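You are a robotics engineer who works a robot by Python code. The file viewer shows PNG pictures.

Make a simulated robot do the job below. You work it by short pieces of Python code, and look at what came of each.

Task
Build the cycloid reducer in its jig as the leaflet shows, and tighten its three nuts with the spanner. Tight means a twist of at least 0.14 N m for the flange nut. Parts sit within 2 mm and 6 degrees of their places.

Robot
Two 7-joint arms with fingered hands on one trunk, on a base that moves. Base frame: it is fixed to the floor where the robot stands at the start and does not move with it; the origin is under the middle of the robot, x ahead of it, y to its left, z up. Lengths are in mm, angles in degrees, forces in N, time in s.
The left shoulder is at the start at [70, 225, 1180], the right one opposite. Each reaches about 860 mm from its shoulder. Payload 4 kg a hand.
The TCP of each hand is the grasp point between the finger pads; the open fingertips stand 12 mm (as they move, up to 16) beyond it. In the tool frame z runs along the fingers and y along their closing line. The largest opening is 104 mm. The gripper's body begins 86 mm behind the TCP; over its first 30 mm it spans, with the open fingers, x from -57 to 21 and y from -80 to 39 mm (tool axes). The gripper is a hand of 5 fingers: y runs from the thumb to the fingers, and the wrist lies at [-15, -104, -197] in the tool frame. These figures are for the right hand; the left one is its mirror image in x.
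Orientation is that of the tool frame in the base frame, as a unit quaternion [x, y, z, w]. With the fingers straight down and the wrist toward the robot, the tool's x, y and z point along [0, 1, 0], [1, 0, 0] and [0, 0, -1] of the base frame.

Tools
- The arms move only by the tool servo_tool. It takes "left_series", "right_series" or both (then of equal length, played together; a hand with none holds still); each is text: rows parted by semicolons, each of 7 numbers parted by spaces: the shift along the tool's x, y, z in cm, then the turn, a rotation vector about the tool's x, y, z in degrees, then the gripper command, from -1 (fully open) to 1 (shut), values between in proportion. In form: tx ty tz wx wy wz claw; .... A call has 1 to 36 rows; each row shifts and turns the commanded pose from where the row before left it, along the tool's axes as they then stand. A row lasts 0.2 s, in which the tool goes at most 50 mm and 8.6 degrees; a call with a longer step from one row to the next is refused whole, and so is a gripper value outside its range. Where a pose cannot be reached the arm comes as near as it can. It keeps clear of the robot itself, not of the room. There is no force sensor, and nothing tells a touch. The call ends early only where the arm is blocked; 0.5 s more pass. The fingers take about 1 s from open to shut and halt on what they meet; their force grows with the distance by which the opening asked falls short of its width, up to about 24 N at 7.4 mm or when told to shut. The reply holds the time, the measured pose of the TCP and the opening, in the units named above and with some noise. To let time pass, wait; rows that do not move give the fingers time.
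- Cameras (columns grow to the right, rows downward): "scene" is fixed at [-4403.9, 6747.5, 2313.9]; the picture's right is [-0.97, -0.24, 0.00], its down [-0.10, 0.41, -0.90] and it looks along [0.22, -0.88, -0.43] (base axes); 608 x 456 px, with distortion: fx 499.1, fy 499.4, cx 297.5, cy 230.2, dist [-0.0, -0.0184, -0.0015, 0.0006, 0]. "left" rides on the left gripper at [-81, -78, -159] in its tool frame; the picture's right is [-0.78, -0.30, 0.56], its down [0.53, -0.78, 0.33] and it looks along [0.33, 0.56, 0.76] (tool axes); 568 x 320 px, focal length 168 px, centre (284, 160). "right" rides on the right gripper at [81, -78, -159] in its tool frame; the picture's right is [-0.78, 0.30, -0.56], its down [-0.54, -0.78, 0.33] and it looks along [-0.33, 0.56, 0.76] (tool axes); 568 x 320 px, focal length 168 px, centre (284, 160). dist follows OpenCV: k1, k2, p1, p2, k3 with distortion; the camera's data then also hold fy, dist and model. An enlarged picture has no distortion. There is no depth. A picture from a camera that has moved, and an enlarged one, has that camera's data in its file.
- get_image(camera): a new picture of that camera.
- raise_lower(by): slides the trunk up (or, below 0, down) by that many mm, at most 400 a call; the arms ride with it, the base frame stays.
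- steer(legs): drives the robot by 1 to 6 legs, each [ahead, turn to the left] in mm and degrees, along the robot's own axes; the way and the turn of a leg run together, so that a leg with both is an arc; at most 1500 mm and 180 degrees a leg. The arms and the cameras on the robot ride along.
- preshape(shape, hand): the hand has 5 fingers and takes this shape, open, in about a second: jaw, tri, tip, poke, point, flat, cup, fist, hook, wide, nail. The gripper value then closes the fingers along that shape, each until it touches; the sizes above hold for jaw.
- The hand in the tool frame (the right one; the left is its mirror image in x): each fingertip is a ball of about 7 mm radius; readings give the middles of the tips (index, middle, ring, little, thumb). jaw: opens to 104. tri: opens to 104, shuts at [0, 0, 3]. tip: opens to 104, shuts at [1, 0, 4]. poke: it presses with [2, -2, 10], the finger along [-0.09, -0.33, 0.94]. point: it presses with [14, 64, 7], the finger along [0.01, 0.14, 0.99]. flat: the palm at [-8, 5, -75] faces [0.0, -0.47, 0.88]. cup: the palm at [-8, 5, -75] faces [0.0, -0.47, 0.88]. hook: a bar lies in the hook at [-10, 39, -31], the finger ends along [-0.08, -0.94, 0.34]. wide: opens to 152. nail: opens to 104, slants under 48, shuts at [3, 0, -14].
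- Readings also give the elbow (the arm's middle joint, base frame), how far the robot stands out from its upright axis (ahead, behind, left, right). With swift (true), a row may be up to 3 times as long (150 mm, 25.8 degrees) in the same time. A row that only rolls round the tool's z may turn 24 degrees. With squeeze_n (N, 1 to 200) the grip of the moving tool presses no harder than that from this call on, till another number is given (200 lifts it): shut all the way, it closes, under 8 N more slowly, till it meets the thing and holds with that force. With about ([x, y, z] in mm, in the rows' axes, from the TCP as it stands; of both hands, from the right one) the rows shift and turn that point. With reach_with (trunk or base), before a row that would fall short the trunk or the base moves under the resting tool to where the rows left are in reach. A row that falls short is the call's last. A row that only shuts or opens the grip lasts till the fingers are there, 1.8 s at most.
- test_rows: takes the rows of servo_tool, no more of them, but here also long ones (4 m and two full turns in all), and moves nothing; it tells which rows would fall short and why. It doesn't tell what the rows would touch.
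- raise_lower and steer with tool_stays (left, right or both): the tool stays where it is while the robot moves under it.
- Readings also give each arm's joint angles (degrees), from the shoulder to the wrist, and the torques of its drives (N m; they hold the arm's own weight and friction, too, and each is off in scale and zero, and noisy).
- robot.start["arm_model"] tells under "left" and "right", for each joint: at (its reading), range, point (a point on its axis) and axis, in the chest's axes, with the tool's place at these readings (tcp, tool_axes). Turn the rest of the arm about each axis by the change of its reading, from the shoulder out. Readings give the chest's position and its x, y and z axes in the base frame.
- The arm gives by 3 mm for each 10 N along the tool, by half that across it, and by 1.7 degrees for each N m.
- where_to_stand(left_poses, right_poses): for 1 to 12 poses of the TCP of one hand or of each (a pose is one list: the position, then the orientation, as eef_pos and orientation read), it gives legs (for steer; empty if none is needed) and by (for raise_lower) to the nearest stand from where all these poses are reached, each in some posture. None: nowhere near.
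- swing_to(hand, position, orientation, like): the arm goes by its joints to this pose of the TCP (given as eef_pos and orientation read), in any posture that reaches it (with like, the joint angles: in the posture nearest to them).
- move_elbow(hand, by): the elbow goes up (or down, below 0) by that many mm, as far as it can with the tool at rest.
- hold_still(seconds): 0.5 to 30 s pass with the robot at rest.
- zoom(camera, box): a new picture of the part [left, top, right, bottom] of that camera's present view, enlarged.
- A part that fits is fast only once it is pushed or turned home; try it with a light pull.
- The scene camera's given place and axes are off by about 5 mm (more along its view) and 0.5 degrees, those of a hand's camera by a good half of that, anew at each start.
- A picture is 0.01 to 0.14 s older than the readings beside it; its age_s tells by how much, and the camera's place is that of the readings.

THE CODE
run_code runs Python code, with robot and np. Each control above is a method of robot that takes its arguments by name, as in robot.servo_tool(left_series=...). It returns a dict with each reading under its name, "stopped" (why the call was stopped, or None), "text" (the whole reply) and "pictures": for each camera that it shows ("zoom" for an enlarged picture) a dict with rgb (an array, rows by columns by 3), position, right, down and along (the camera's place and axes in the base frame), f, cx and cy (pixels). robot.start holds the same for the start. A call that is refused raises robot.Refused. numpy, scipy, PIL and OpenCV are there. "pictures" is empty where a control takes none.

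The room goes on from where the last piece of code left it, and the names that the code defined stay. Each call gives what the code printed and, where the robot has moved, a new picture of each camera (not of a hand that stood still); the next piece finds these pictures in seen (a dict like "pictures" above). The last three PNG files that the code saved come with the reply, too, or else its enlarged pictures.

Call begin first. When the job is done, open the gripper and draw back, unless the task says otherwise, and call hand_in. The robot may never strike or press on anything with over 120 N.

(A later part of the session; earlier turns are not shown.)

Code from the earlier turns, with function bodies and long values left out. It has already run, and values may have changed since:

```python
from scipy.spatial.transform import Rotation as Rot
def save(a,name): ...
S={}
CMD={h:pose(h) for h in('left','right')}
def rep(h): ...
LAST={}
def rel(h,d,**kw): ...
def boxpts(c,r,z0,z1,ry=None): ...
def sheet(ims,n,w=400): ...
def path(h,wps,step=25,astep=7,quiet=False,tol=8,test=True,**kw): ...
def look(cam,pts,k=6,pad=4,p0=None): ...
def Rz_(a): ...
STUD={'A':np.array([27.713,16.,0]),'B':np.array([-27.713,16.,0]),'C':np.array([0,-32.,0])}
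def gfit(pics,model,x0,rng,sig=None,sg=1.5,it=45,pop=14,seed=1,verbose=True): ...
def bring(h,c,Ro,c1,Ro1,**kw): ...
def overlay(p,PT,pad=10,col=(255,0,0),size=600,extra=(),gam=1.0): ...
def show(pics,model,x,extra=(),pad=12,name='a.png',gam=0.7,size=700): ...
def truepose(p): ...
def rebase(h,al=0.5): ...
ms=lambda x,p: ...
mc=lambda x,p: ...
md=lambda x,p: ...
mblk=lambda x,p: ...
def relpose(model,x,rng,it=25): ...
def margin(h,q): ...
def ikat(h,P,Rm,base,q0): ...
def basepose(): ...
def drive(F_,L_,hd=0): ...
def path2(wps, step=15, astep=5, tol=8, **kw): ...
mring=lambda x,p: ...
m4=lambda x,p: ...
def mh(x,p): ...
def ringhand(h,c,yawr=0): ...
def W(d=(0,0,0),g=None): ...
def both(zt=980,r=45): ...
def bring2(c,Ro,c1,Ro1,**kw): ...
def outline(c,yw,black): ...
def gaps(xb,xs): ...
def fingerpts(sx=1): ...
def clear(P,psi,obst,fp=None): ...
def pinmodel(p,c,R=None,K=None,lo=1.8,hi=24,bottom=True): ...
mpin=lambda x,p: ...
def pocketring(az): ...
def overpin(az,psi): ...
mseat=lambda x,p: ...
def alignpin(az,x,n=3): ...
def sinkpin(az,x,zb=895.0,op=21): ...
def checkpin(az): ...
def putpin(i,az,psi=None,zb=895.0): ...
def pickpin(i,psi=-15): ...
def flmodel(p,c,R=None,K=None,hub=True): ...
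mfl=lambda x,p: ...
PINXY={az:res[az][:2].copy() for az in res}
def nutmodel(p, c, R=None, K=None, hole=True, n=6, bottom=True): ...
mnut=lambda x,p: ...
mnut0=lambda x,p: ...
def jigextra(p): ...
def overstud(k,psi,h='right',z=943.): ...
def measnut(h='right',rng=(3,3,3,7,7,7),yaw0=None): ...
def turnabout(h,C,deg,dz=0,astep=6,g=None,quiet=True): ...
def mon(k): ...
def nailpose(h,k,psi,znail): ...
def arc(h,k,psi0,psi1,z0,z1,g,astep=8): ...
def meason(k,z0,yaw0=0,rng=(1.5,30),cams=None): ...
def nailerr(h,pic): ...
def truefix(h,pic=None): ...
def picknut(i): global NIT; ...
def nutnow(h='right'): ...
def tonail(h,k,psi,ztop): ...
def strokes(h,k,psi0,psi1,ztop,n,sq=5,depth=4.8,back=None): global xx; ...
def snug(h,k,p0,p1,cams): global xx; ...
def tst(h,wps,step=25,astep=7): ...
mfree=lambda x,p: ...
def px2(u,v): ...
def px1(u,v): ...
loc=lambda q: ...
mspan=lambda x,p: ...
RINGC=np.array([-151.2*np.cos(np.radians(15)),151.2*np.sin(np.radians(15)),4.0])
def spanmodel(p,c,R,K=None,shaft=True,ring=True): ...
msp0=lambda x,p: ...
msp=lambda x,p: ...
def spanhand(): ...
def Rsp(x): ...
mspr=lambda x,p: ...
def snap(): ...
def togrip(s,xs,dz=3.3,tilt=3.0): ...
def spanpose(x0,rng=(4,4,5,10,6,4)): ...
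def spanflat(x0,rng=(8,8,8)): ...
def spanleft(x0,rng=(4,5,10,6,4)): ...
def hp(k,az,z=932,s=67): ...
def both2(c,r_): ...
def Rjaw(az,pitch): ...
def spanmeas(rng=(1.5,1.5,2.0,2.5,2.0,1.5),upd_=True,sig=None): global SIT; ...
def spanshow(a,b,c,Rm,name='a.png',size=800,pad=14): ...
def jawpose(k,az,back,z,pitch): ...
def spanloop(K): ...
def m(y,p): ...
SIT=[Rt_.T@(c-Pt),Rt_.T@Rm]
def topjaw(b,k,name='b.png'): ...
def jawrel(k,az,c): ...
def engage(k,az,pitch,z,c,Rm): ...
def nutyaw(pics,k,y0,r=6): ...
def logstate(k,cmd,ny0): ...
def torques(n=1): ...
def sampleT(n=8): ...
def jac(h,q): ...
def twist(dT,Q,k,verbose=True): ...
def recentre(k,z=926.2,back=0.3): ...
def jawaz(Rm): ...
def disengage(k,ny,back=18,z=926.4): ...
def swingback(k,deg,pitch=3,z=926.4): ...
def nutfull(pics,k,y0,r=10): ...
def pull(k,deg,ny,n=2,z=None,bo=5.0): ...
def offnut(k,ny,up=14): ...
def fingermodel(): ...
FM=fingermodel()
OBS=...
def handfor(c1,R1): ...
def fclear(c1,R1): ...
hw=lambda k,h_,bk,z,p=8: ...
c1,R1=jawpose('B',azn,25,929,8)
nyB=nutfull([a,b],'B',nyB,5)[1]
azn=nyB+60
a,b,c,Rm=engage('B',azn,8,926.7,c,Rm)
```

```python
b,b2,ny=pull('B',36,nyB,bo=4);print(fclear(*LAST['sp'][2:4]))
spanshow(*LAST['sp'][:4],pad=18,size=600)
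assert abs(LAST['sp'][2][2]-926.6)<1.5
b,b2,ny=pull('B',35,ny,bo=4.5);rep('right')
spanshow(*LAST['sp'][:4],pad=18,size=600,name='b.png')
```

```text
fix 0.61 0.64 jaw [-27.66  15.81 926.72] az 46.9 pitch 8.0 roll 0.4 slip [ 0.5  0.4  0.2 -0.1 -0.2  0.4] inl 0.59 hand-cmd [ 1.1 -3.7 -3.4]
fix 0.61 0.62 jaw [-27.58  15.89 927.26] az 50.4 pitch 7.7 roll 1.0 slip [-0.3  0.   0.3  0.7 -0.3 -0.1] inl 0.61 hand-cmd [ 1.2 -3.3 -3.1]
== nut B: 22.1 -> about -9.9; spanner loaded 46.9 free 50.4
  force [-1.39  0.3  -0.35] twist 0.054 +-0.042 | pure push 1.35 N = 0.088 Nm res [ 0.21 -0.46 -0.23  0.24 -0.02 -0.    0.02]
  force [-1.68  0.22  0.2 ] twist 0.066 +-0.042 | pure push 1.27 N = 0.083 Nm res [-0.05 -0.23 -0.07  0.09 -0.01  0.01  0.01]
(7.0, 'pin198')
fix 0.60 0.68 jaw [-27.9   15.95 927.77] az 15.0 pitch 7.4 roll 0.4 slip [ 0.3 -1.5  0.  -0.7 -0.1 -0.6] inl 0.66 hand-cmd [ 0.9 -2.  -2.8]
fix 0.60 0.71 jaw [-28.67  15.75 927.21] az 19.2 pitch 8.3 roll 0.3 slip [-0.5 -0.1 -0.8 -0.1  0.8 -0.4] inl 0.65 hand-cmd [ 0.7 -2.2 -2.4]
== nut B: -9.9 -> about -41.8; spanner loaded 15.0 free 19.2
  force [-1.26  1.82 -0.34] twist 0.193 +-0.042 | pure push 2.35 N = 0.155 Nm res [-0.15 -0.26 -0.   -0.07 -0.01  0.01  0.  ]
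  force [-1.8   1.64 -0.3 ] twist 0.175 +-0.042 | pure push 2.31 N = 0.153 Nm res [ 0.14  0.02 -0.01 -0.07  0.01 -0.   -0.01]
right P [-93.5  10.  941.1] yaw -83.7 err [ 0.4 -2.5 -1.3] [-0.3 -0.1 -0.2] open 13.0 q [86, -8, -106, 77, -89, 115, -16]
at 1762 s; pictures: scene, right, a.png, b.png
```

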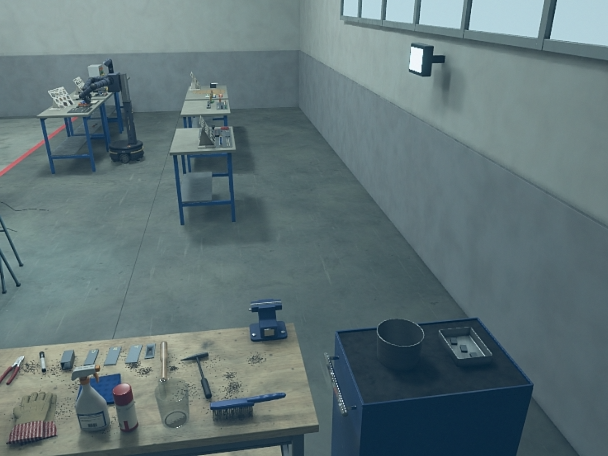

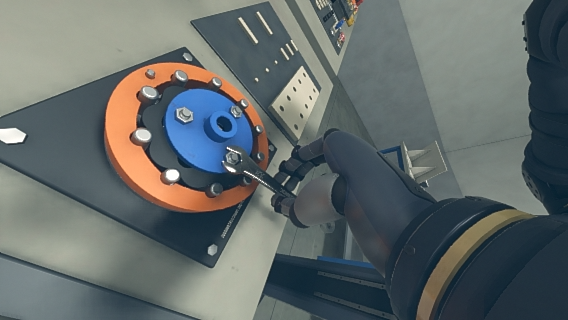

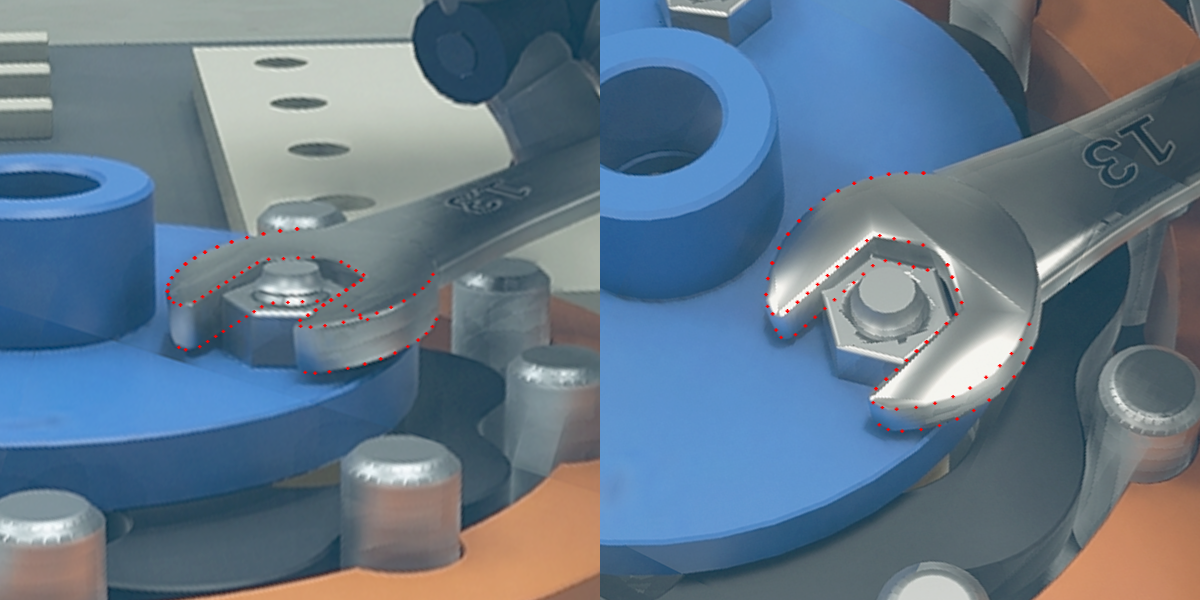

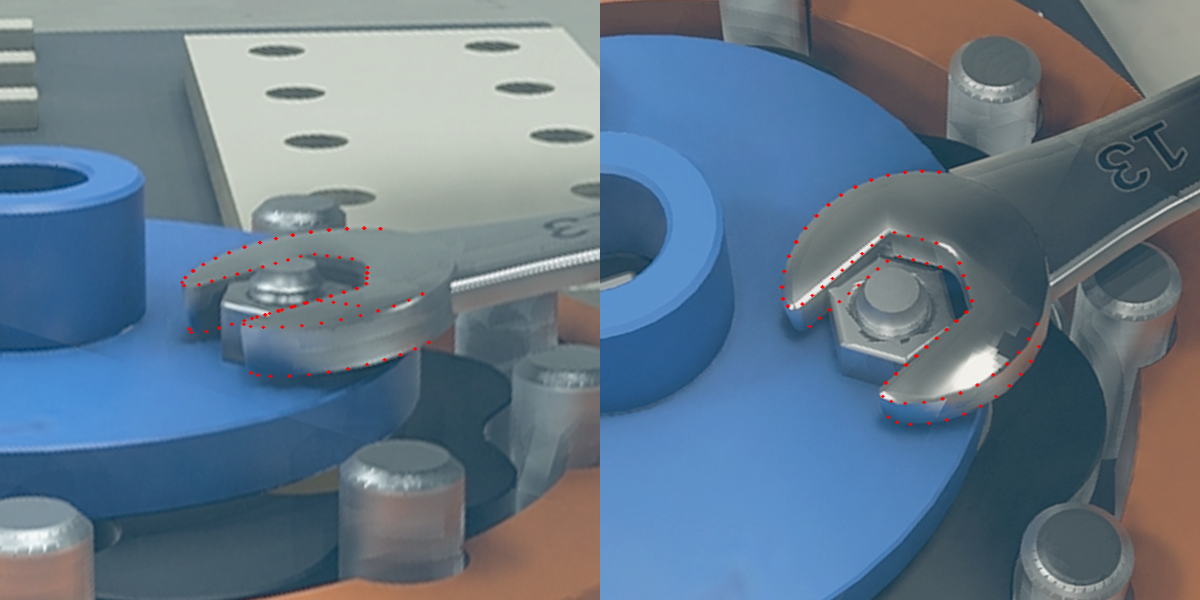

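```python
a,b,c,Rm,Pt,Rt_=LAST['sp'];az=jawaz(Rm)
rel('right',Rz_(az)@[-24,0,0.8],step=2,quiet=True)
a,b,c,Rm=spanmeas(rng=(2,2,2,2,2,2.5));print(jawrel('B',az,c),fclear(c,Rm));assert jawrel('B',az,c)[0]<-21
nyB=nutfull([a,b],'B',ny)[1];azn=nyB+120
a,b,c,Rm=swingback('B',azn-jawaz(Rm),z=927.5);print(jawrel('B',azn,c),fclear(c,Rm))
a,b,c,Rm=engage('B',azn,8,926.7,c,Rm);print(fclear(c,Rm))
spanshow(a,b,c,Rm,pad=18)
```

```text
fix 0.63 0.59 jaw [-51.67   9.96 928.45] az 20.9 pitch 8.0 roll 1.3 slip [-0.2  2.1  0.3  0.9 -0.3  1.6] inl 0.64 hand-cmd [ 0.5 -2.2 -2.4]
[-24.61   2.19 928.45] (30.5, 'ring')
nut B [928.66 -41.54] inl 0.71
fix 0.61 0.63 jaw [-33.13  -9.02 927.9 ] az 76.7 pitch 8.1 roll 0.3 slip [ 2.7 -1.3 -1.6 -0.8  0.1 -1.6] inl 0.53 hand-cmd [-0.1 -2.4 -1.2]
[-25.6   0.3 927.9] (12.8, 'pin234')
fix 0.59 0.65 jaw [-31.6    1.21 925.22] az 79.3 pitch 9.0 roll -0.5 slip [-1.3  0.  -0.9 -0.5  0.9  0.7] inl 0.45 hand-cmd [ 0.5 -2.9 -1.6]
   along -15.27 side 0.85
fix 0.59 0.64 jaw [-31.22   2.04 926.79] az 78.5 pitch 8.8 roll 1.6 slip [-0.5  0.5  0.2  1.5  0.7 -0. ] inl 0.55 hand-cmd [ 0.4 -3.  -1.7]
   along -14.38 side 0.65
fix 0.57 0.66 jaw [-30.52   2.5  927.79] az 78.5 pitch 6.7 roll 0.4 slip [-0.2  0.2  1.2 -0.  -1.1  0.3] inl 0.49 hand-cmd [ 0.6 -2.3 -1.8]
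   along -13.79 side 0.05
fix 0.59 0.64 jaw [-29.66   6.73 927.77] az 78.5 pitch 6.4 roll 0.5 slip [-0.1  0.1  0.1  0.2 -0.3  0.1] inl 0.52 hand-cmd [ 0.5 -2.8 -1.5]
   along -9.47 side 0.05
fix 0.56 0.66 jaw [-27.71  14.25 926.16] az 78.2 pitch 7.0 roll 0.3 slip [ 0.8 -0.7 -0.9 -0.2  0.6 -0.3] inl 0.49 hand-cmd [-0.2 -3.4 -1.7]
   along -1.71 side -0.36
(3.7, 'pin234')
at 1773 s; pictures: scene, right, a.png
```

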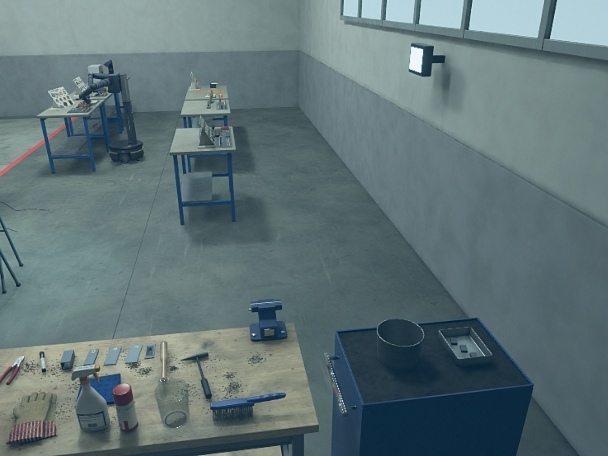

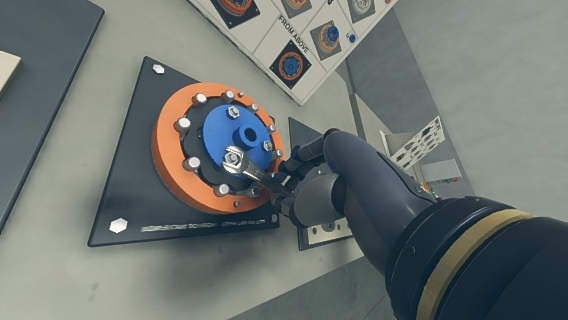

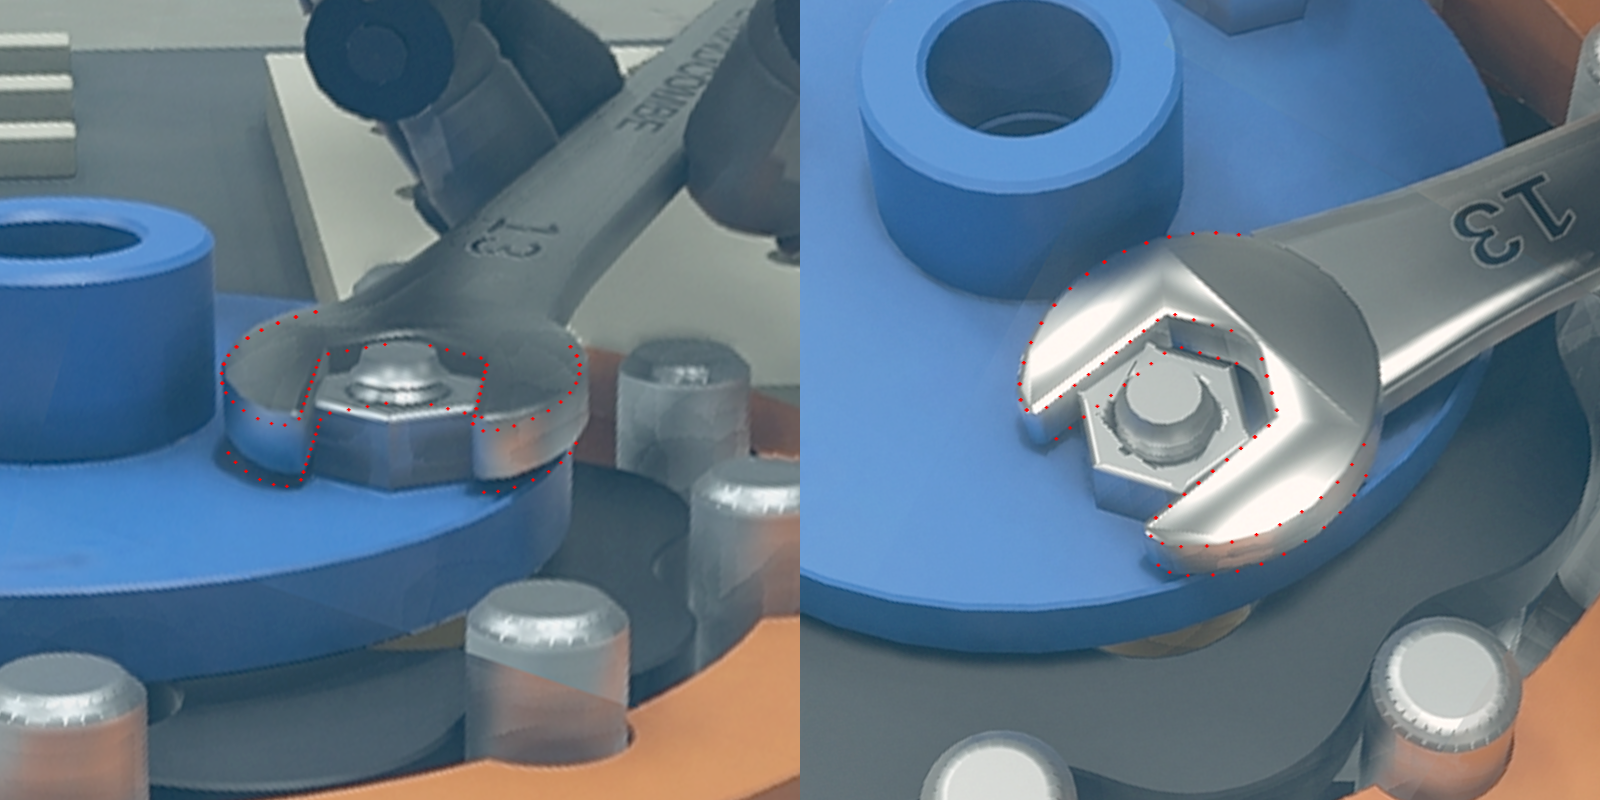

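```python
b,b2,ny=pull('B',48,nyB,bo=5,z=LAST['sp'][2][2]-0.4)
spanshow(*LAST['sp'][:4],pad=18,size=600)
```

```text
fix 0.61 0.72 jaw [-27.88  14.14 925.08] az 31.9 pitch 6.3 roll -1.3 slip [ 0.1  0.2 -0.2 -1.5 -0.7  1.5] inl 0.51 hand-cmd [ 0.  -5.2 -2.4]
fix 0.62 0.68 jaw [-27.56  16.01 927.91] az 34.8 pitch 5.2 roll 0.7 slip [ 0.5  0.5  2.5  2.  -1.1 -1.9] inl 0.62 hand-cmd [-0.4 -3.7 -2. ]
== nut B: -41.5 -> about -84.9; spanner loaded 31.9 free 34.8
  force [-3.62  1.67  0.54] twist 0.161 +-0.043 | pure push 3.16 N = 0.207 Nm res [ 0.91  0.11 -0.05 -0.32  0.06 -0.02 -0.03]
  force [-2.45  2.29  0.29] twist 0.253 +-0.043 | pure push 3.19 N = 0.209 Nm res [ 0.3   0.42  0.04 -0.02  0.02 -0.02 -0.01]
at 1784 s; pictures: scene, right, a.png
```

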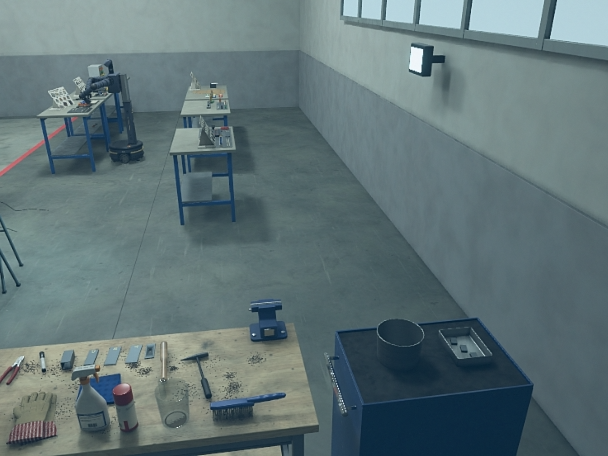

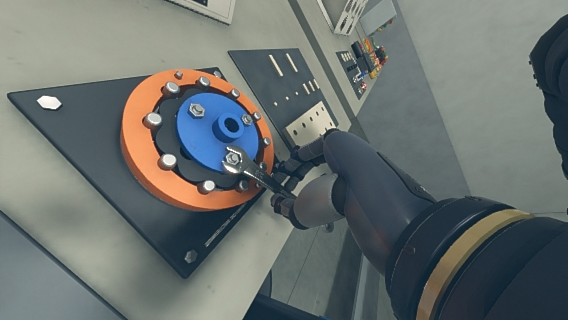

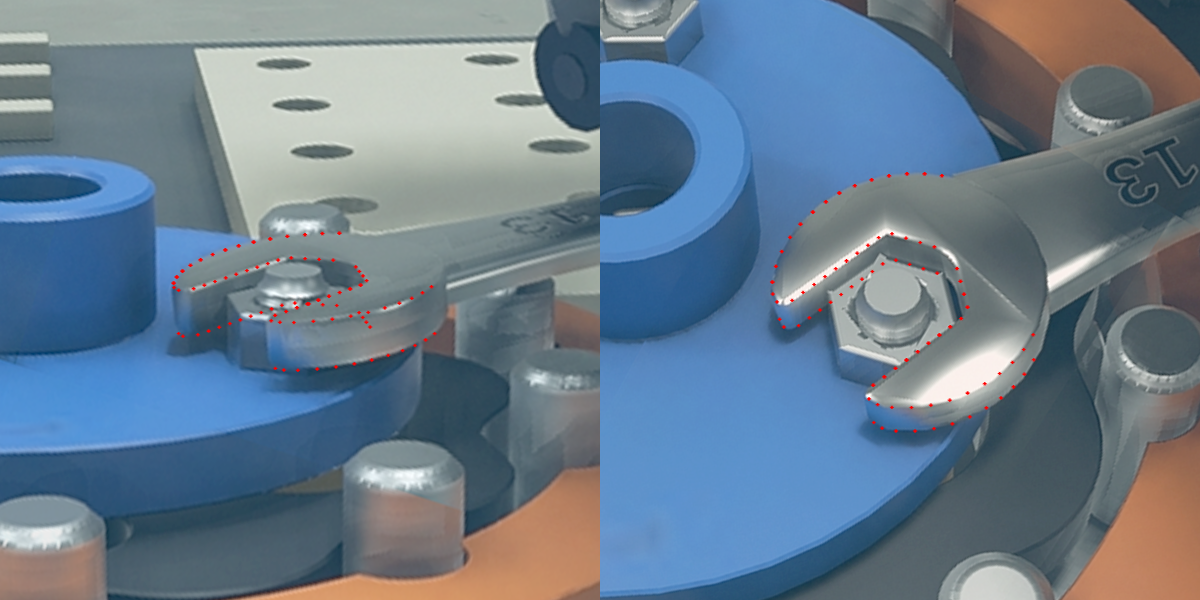

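```python
b,b2,ny=pull('B',20,ny,bo=5.5,z=927.2)
spanshow(*LAST['sp'][:4],pad=18,size=600,name='b.png')
a,b,c,Rm,nyB=offnut('B',ny,up=18)
a,b,c,Rm=spanmeas(rng=(1,1,1.5,3,1.5,1))
print('jaw in tool',SIT[0],'shaft at grip',SIT[0]+SIT[1]@Rz_(165)@[66,0,0],np.array(S['right_fingertips'])[[0,1,4]].tolist())
save(sheet([overlay(q,spanmodel(q,c,Rm),pad=6,size=800,gam=.7) for q in(a,b)],2,800),'a.png')
```

```text
fix 0.61 0.69 jaw [-27.57  16.03 927.95] az 17.8 pitch 4.6 roll 0.1 slip [ 0.2  2.1  0.3 -0.6 -0.3  2.8] inl 0.62 hand-cmd [-0.3 -5.8 -2.1]
fix 0.61 0.74 jaw [-27.98  15.97 927.82] az 21.0 pitch 4.9 roll -2.1 slip [ 0.3 -1.2  0.5 -2.   0.2 -2.3] inl 0.66 hand-cmd [-1.  -4.8 -2.5]
== nut B: -84.9 -> about -99.0; spanner loaded 17.8 free 21.0
  force [-1.66  4.88  1.33] twist 0.412 +-0.042 | pure push 4.97 N = 0.332 Nm res [ 0.14  0.58  0.05  0.19  0.   -0.02  0.  ]
  force [-1.29  4.48  0.63] twist 0.323 +-0.042 | pure push 4.73 N = 0.316 Nm res [-0.1   0.05  0.03  0.03 -0.01  0.    0.  ]
fix 0.61 0.59 jaw [-45.92  10.85 926.97] az 22.2 pitch 5.3 roll -0.7 slip [-0.5  1.4 -0.8  1.3  0.3  1.1] inl 0.66 hand-cmd [-0.6 -4.4 -2.5]
fix 0.63 0.62 jaw [-45.95  11.03 945.64] az 22.3 pitch 5.2 roll -0.7 slip [-0.   0.1  0.   0.1 -0.   0.1] inl 0.65 hand-cmd [-0.7 -4.4 -2. ]
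nut B [928.61 -98.03] inl 0.72
fix 0.62 0.61 jaw [-45.93  11.03 945.64] az 22.3 pitch 5.2 roll -0.7 slip [ 0. -0. -0. -0.  0.  0.] inl 0.65 hand-cmd [-0.7 -4.4 -2. ]
jaw in tool [66.38 -2.01 -1.96] shaft at grip [ 0.62 -1.93  3.65] [[8.7, 11.9, 4.2], [-8.8, 12.3, 3.4], [1.0, -12.8, 2.3]]
at 1794 s; pictures: scene, right, b.png, a.png
```

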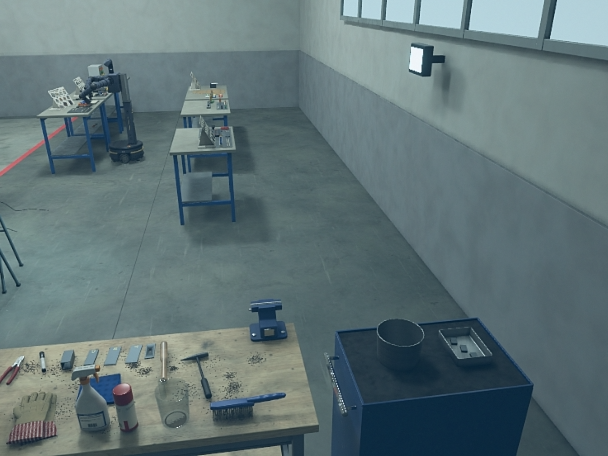

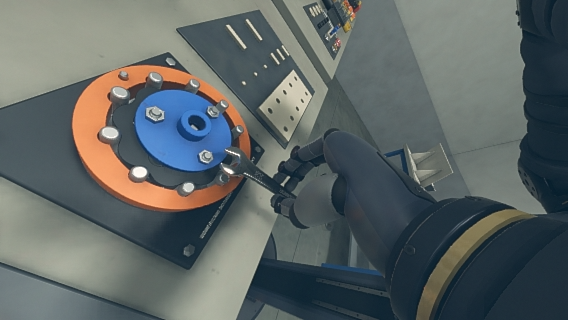

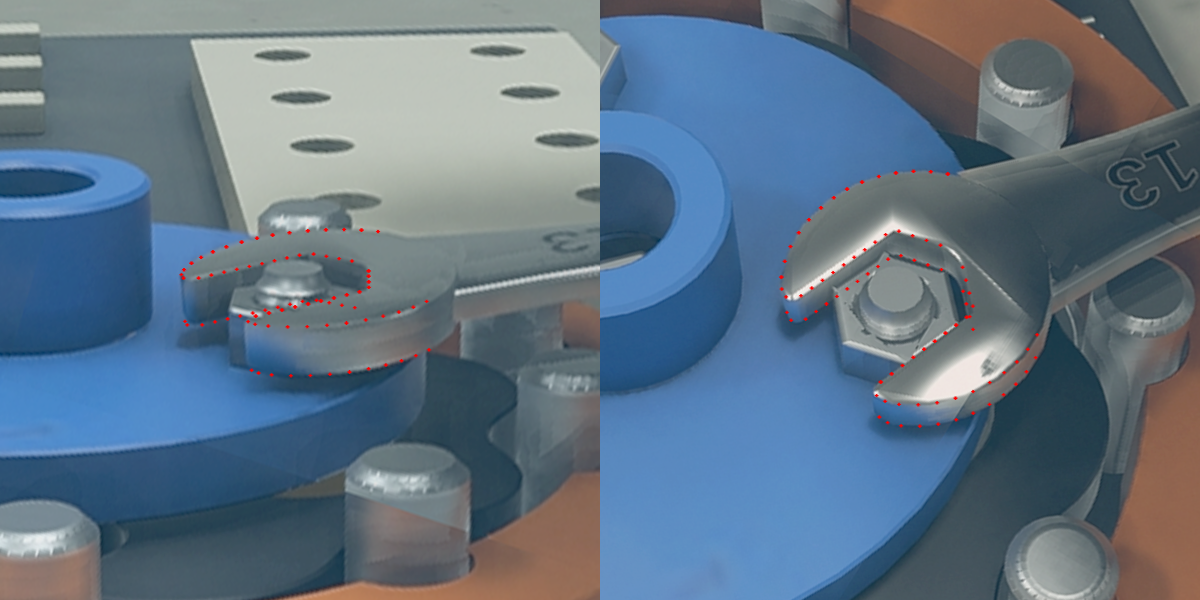

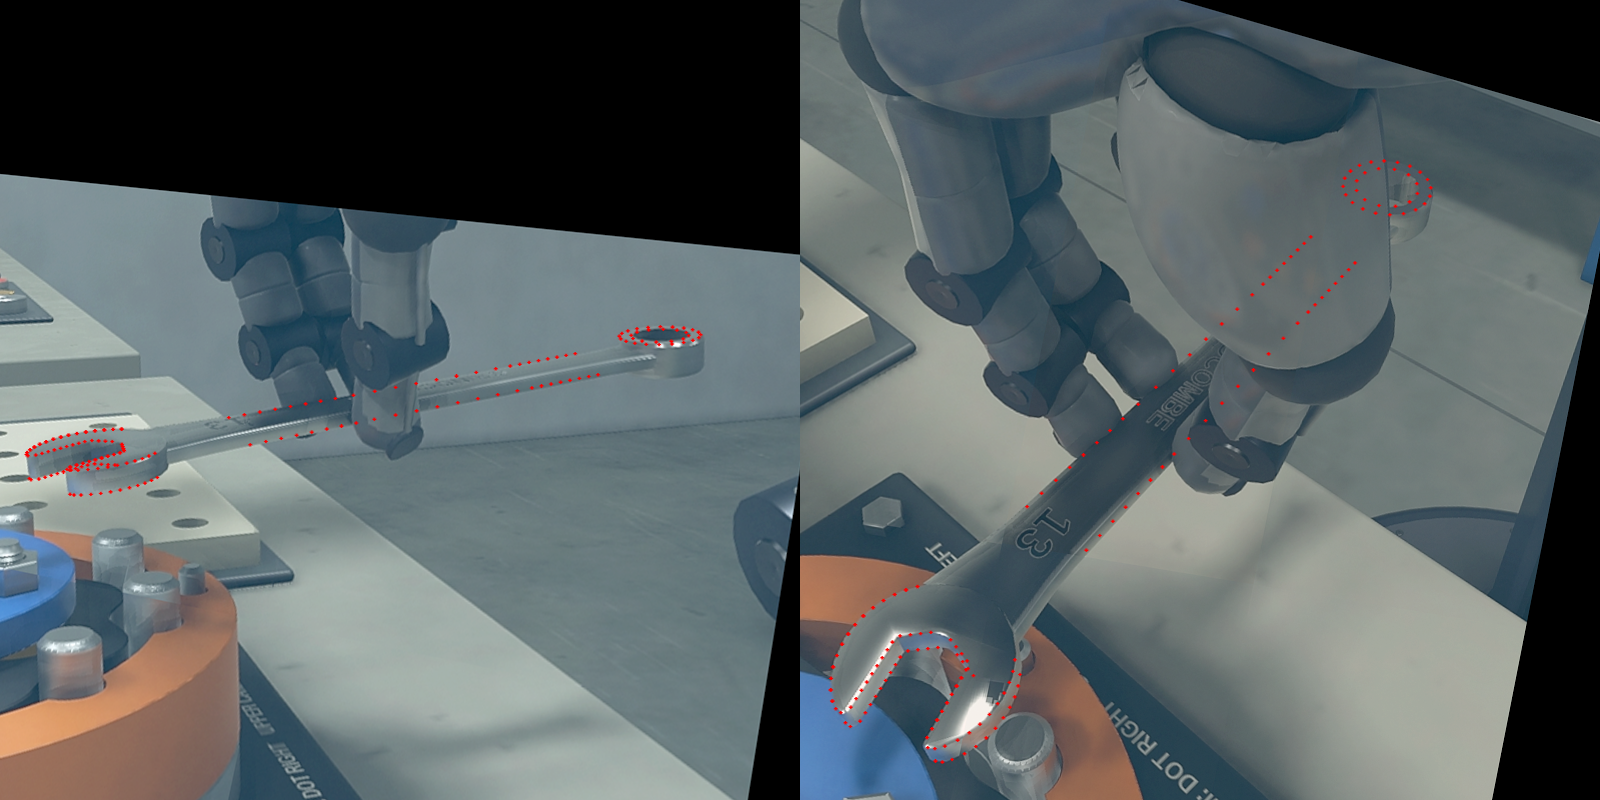

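```python
rel('right',[0,0,16],step=8,quiet=True);c=c+[0,0,16]
nyA=11.9;azn=nyA+120
c1,R1=jawpose('C',80,15,962,6);bring('right',c,Rm,c1,R1,step=14,astep=6,quiet=True)
c2,R2_=jawpose('A',azn,26,950,8);bring('right',c1,R1,c2,R2_,step=14,astep=6)
rel('left',[0,-35,-8],step=12,quiet=True)
Pt=truefix('right')[0]
a,b,c,Rm=spanmeas(rng=(2.5,2.5,3,3,2.5,2.5))
c1,R1=jawpose('A',azn,22,928.5,8);bring('right',c,Rm,c1,R1,step=4,astep=3,quiet=True)
a,b,c,Rm=spanmeas(rng=(1.5,1.5,1.5,2,1.5,1.5));print(jawrel('A',azn,c),fclear(c,Rm))
nyA=nutfull([a,b],'A',nyA,5)[1];azn=nyA+120
spanshow(a,b,c,Rm,pad=25)
```

```text
right P [ 68.8 -65.2 964.6] yaw 27.4 err [-2.7 -3.7 -0. ] [-0.3 -0.2  0. ] open 13.9 q [104, 22, -126, 101, -134, 48, -106]
fix 0.62 0.56 jaw [ 40.51  -6.03 953.41] az 129.8 pitch 5.8 roll 0.9 slip [ 1.   1.6  3.1  0.8 -2.7 -2.2] inl 0.49 hand-cmd [ 0. -0.  0.]
fix 0.57 0.55 jaw [ 40.66  -1.38 929.55] az 133.7 pitch 6.1 roll 0.0 slip [-1.  -0.9  0.7 -0.1 -1.6  1.7] inl 0.53 hand-cmd [-0.7 -0.1  0.1]
[-21.58   1.97 929.55] (17.4, 'ring')
nut A [928.57  12.89] inl 0.65
at 1802 s; pictures: scene, right, left, a.png
```

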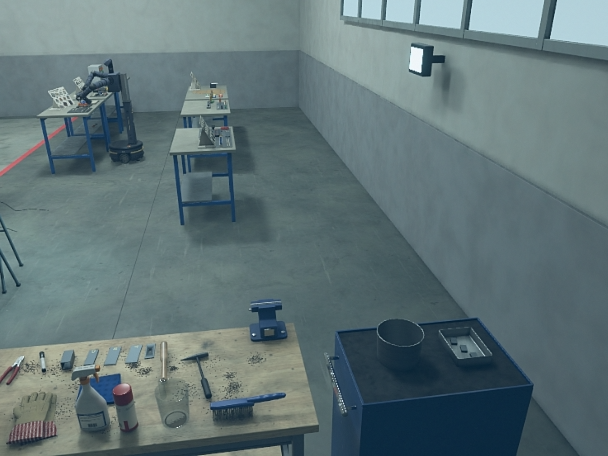

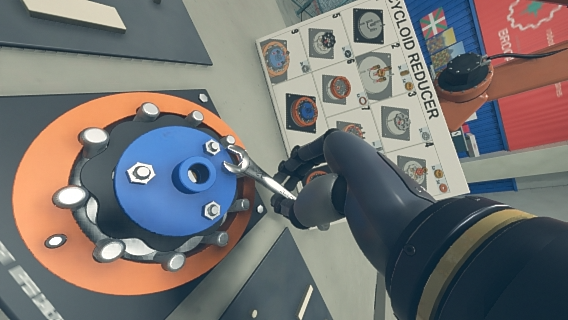

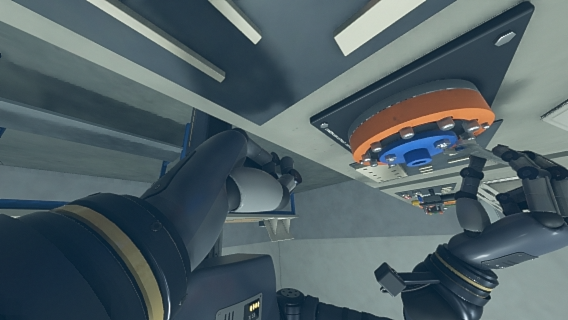

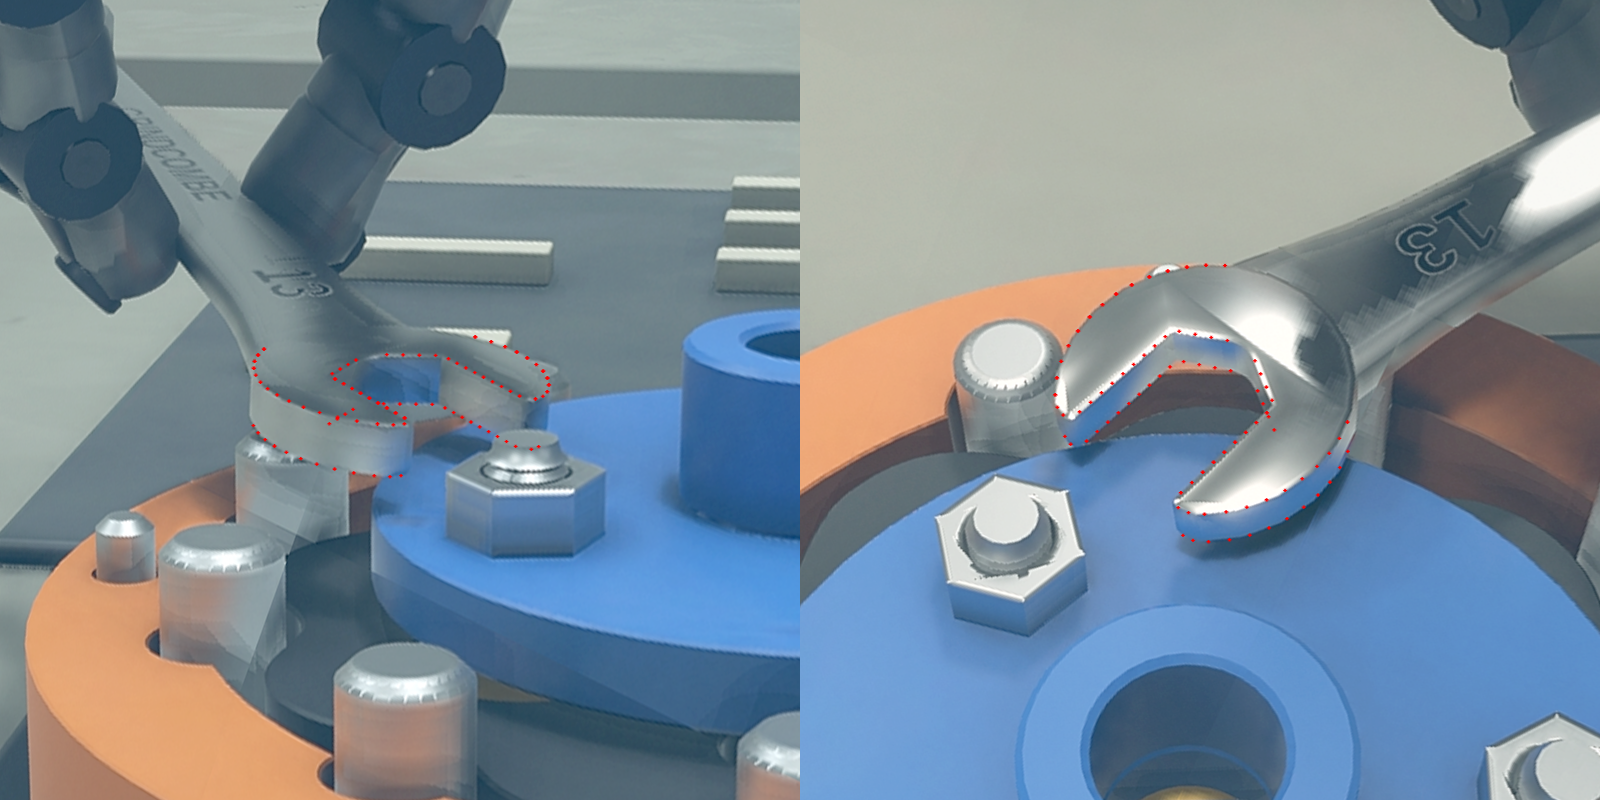

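```python
azn=132.4;nyA=12.4
print([(h_,fclear(*jawpose('A',h_-165,0.3,926.7,8))) for h_ in range(300,260,-5)],SIT[0])
a,b,c,Rm=engage('A',azn,8,926.7,c,Rm);print(fclear(c,Rm))
spanshow(a,b,c,Rm,pad=22)
```

```text
[(300, (5.9, 'pin306')), (295, (3.8, 'pin306')), (290, (3.8, 'pin306')), (285, (3.8, 'pin306')), (280, (5.9, 'pin306')), (275, (7.5, 'pin306')), (270, (5.8, 'flange')), (265, (4.0, 'flange'))] [66.17 -1.38 -5.82]
fix 0.58 0.56 jaw [ 37.54   5.17 926.5 ] az 132.4 pitch 7.6 roll 0.3 slip [-0.1  0.   0.3  0.1 -0.4  0.1] inl 0.52 hand-cmd [-0.7 -0.2 -0.5]
   along -14.62 side 0.05
fix 0.60 0.55 jaw [ 32.61   7.48 928.2 ] az 131.2 pitch 7.7 roll -1.0 slip [-1.8 -1.3  1.  -1.3 -0.1 -1.2] inl 0.25 hand-cmd [-0.1 -0.7  0.4]
   along -9.59 side 2.13
fix 0.59 0.54 jaw [ 26.52  16.79 925.44] az 129.5 pitch 8.0 roll -4.1 slip [-1.5 -0.1 -1.4 -2.9  0.4 -1.6] inl 0.21 hand-cmd [-0.1  0.5 -0.2]
   along 1.39 side 0.35
(4.8, 'pin306')
at 1807 s; pictures: scene, right, a.png
```

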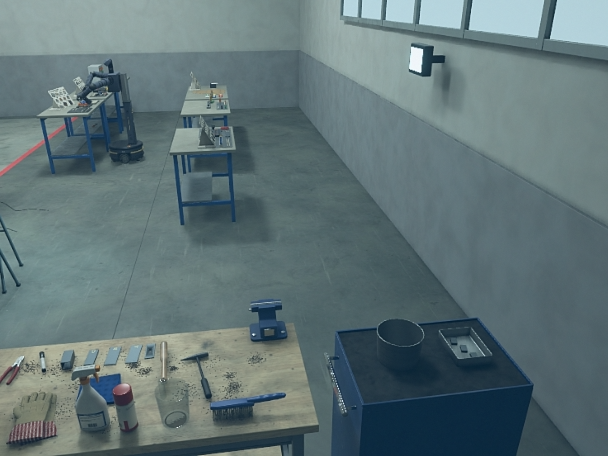

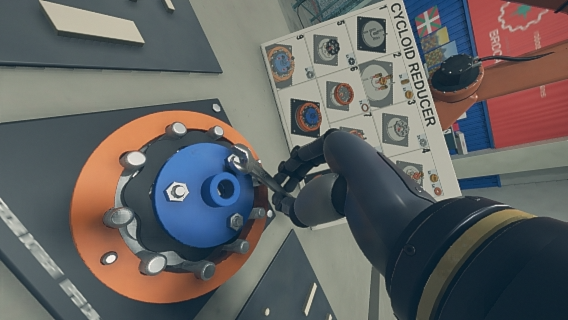

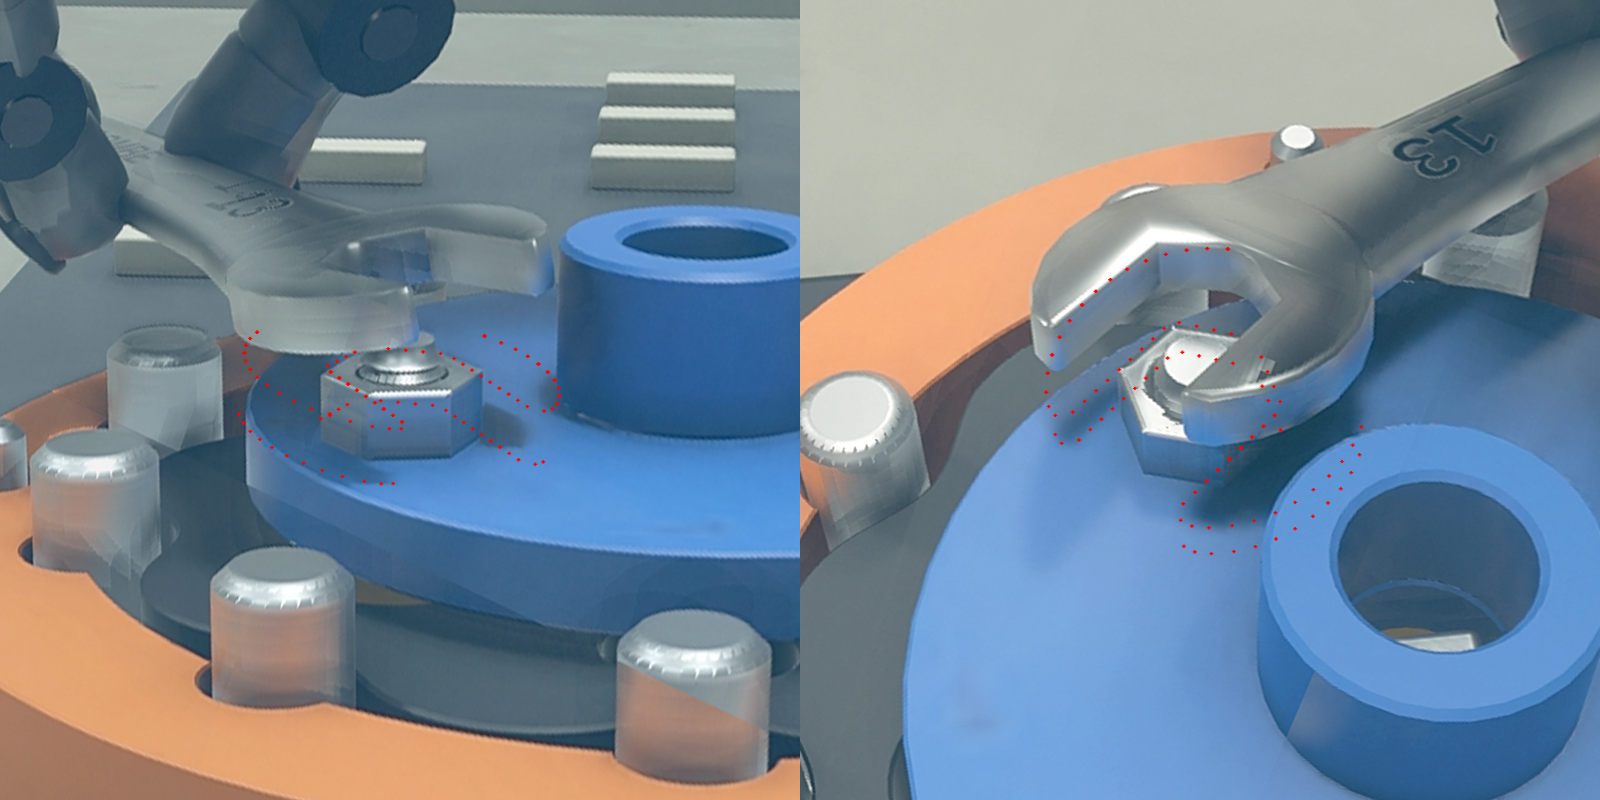

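```python
t_=S.get('time');Pt,Rt_=LAST['sp'][4:6]
a,b=both2(np.array([28,15,936.]),np.array([95,-120,935.]));Pt,Rt_=truepose(b)
x=gfit([a,b],mspr,[28,15,937,0,-2,132],[4,4,5,10,7,4],it=70,pop=15)
c,Rm=x[:3],Rsp(x);SIT=[Rt_.T@(c-Pt),Rt_.T@Rm]
print('jaw in tool',SIT[0],'shaft at grip',SIT[0]+SIT[1]@Rz_(165)@[66,0,0],np.array(S['right_fingertips'])[[0,1,4]].tolist(),'ring',c+Rm@RINGC)
save(sheet([overlay(q,spanmodel(q,c,Rm),pad=6,size=900,gam=.7) for q in(a,b)],2,900),'a.png')
```

```text
fix 0.59 0.55 global [ 26.95  17.1  937.7    7.74  -4.12 135.69] score 0.45
fit [ 26.96  17.06 937.72   8.03  -4.02 135.74] inl 215/376 med 0.46
jaw in tool [ 62.96  -3.42 -17.82] shaft at grip [ 1.45 -1.34  6.02] [[9.1, 12.0, 3.3], [-7.9, 9.7, 3.0], [0.7, -9.7, 2.2]] ring [ 104.68 -112.53  931.07]
at 1807 s; pictures: a.png
```

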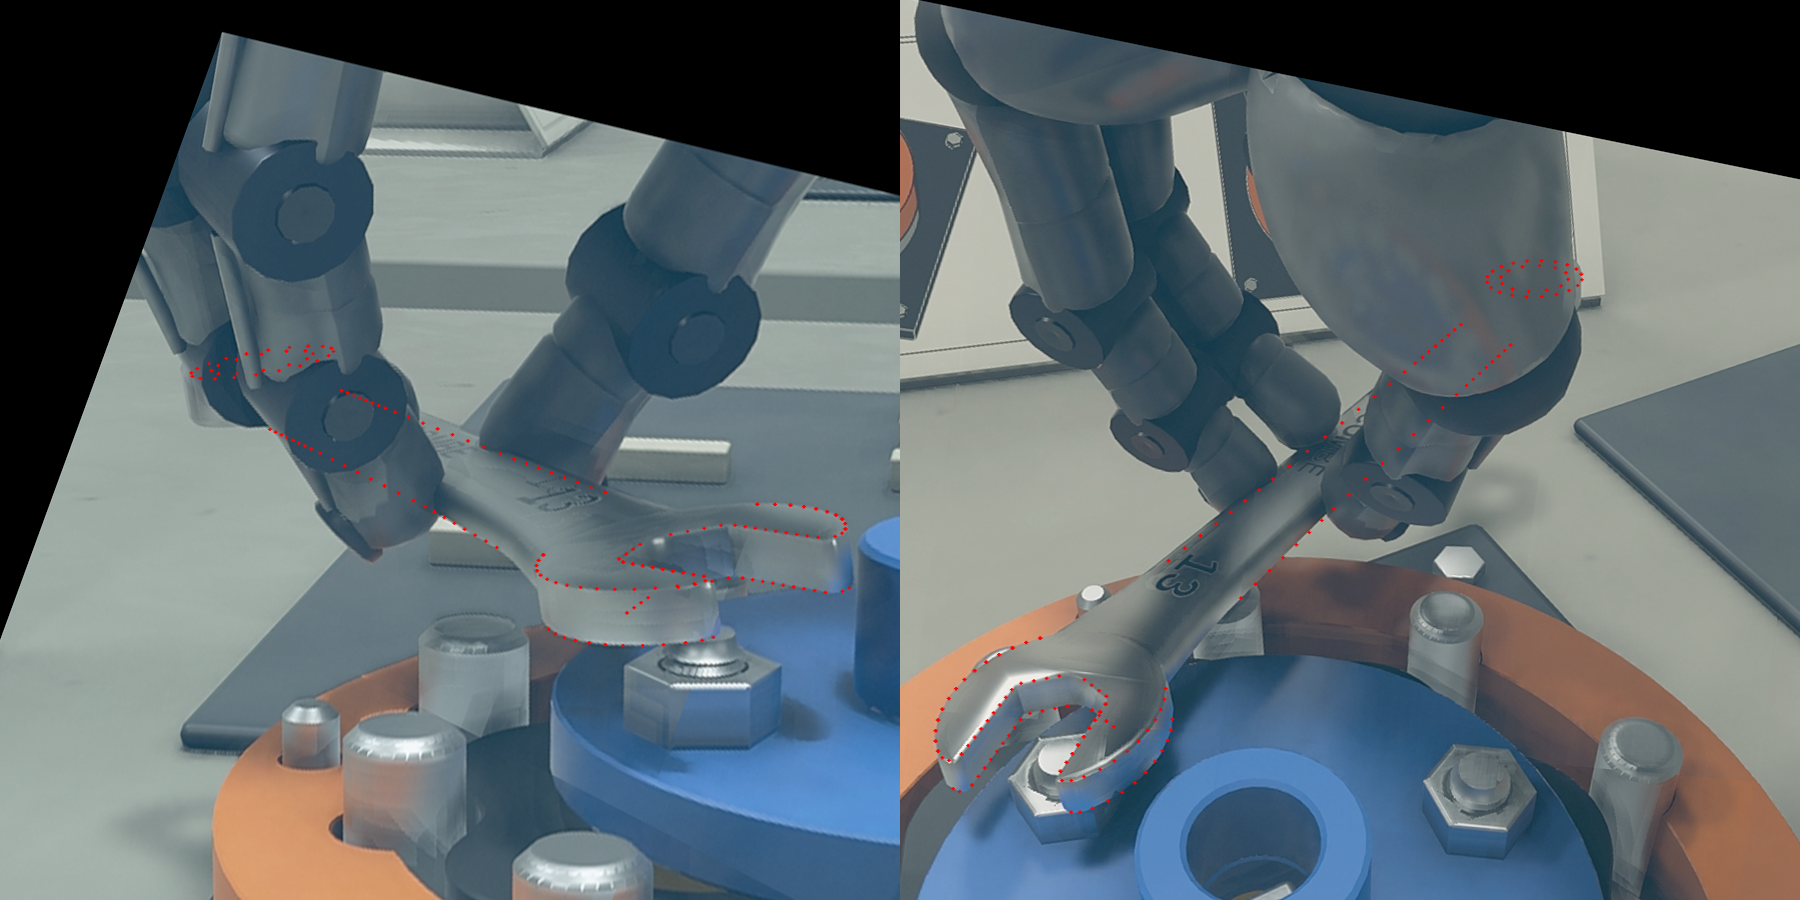

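```python
import inspect
ct=np.array([76,-220,876.]);Rt=Rjaw(105,0)
P,Rh=handfor(ct,Rt);print(P,Rh)
X=P+FM[0]@Rh.T;print('lowest finger',(X[:,2]-FM[1]).min())
print(Rot.from_matrix(Rm).as_euler('ZYX',degrees=True))
P1,R1=handfor(c+[0,0,20],Rm);P2,R2=handfor(ct+[0,0,75],Rt)
print(P1,P2)
print(tst('right',[(P1,R1),(P2,R2),(P,Rh)]))
```

```text
[  75.9  -285.22  882.28] [[ 0.11  0.97  0.21]
 [ 0.93 -0.03 -0.36]
 [-0.34  0.23 -0.91]]
lowest finger 864.9509299644154
[135.67  -5.96   6.72]
[ 61.11 -38.84 959.37] [  75.9  -285.22  957.28]
(14, 'every row is in reach')
at 1807 s; pictures: scene
```

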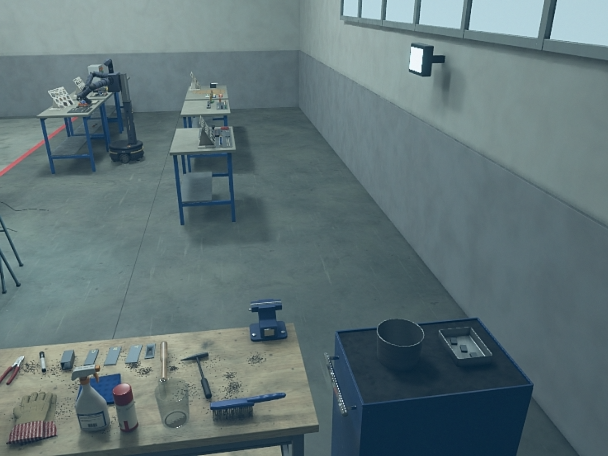

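```python
P1,R1=handfor(c+[0,0,16],Rm)
dcm=CMD['right'][0]-handfor(c,Rm)[0];print(dcm)
Pm,Rmid=handfor(np.array([70,-110,945.]),Rjaw(112,0))
P2,R2=handfor(ct+[0,0,45],Rt);P3,R3=handfor(ct+[0,0,22],Rt)
path('right',[(CMD['right'][0]+[0,0,16],CMD['right'][1],1),(Pm,Rmid,1),(P2,R2,1),(P3,R3,1)],step=16,astep=4)
rebase('right');b=look('right',boxpts([80,-222],35,865,915)+boxpts([72,-340],40,865,915))
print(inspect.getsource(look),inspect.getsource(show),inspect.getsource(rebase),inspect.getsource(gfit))
from PIL import Image
Image.fromarray(b['rgb']).save('b.png')
```

```text
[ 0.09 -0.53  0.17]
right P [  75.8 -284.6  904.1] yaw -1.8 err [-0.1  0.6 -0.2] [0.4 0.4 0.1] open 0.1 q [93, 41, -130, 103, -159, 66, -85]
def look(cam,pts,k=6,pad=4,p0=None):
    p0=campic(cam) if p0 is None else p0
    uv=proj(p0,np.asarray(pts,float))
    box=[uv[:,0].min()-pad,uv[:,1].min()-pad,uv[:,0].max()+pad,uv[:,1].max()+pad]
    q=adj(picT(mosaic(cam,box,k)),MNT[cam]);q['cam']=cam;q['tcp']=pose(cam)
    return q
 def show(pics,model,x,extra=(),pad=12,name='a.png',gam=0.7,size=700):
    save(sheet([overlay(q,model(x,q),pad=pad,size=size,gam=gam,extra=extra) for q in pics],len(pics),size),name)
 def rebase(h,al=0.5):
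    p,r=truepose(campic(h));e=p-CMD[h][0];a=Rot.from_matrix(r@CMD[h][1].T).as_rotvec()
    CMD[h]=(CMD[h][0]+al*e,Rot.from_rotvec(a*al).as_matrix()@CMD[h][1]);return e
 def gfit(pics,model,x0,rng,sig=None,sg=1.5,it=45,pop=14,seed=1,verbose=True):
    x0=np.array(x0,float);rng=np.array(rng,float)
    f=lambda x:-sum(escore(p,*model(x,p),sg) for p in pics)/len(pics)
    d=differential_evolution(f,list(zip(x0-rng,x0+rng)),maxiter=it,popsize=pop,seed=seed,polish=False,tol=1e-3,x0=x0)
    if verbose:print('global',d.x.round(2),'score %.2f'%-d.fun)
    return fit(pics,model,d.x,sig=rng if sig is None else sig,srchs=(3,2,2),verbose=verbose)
at 1812 s; pictures: scene, right, b.png
```

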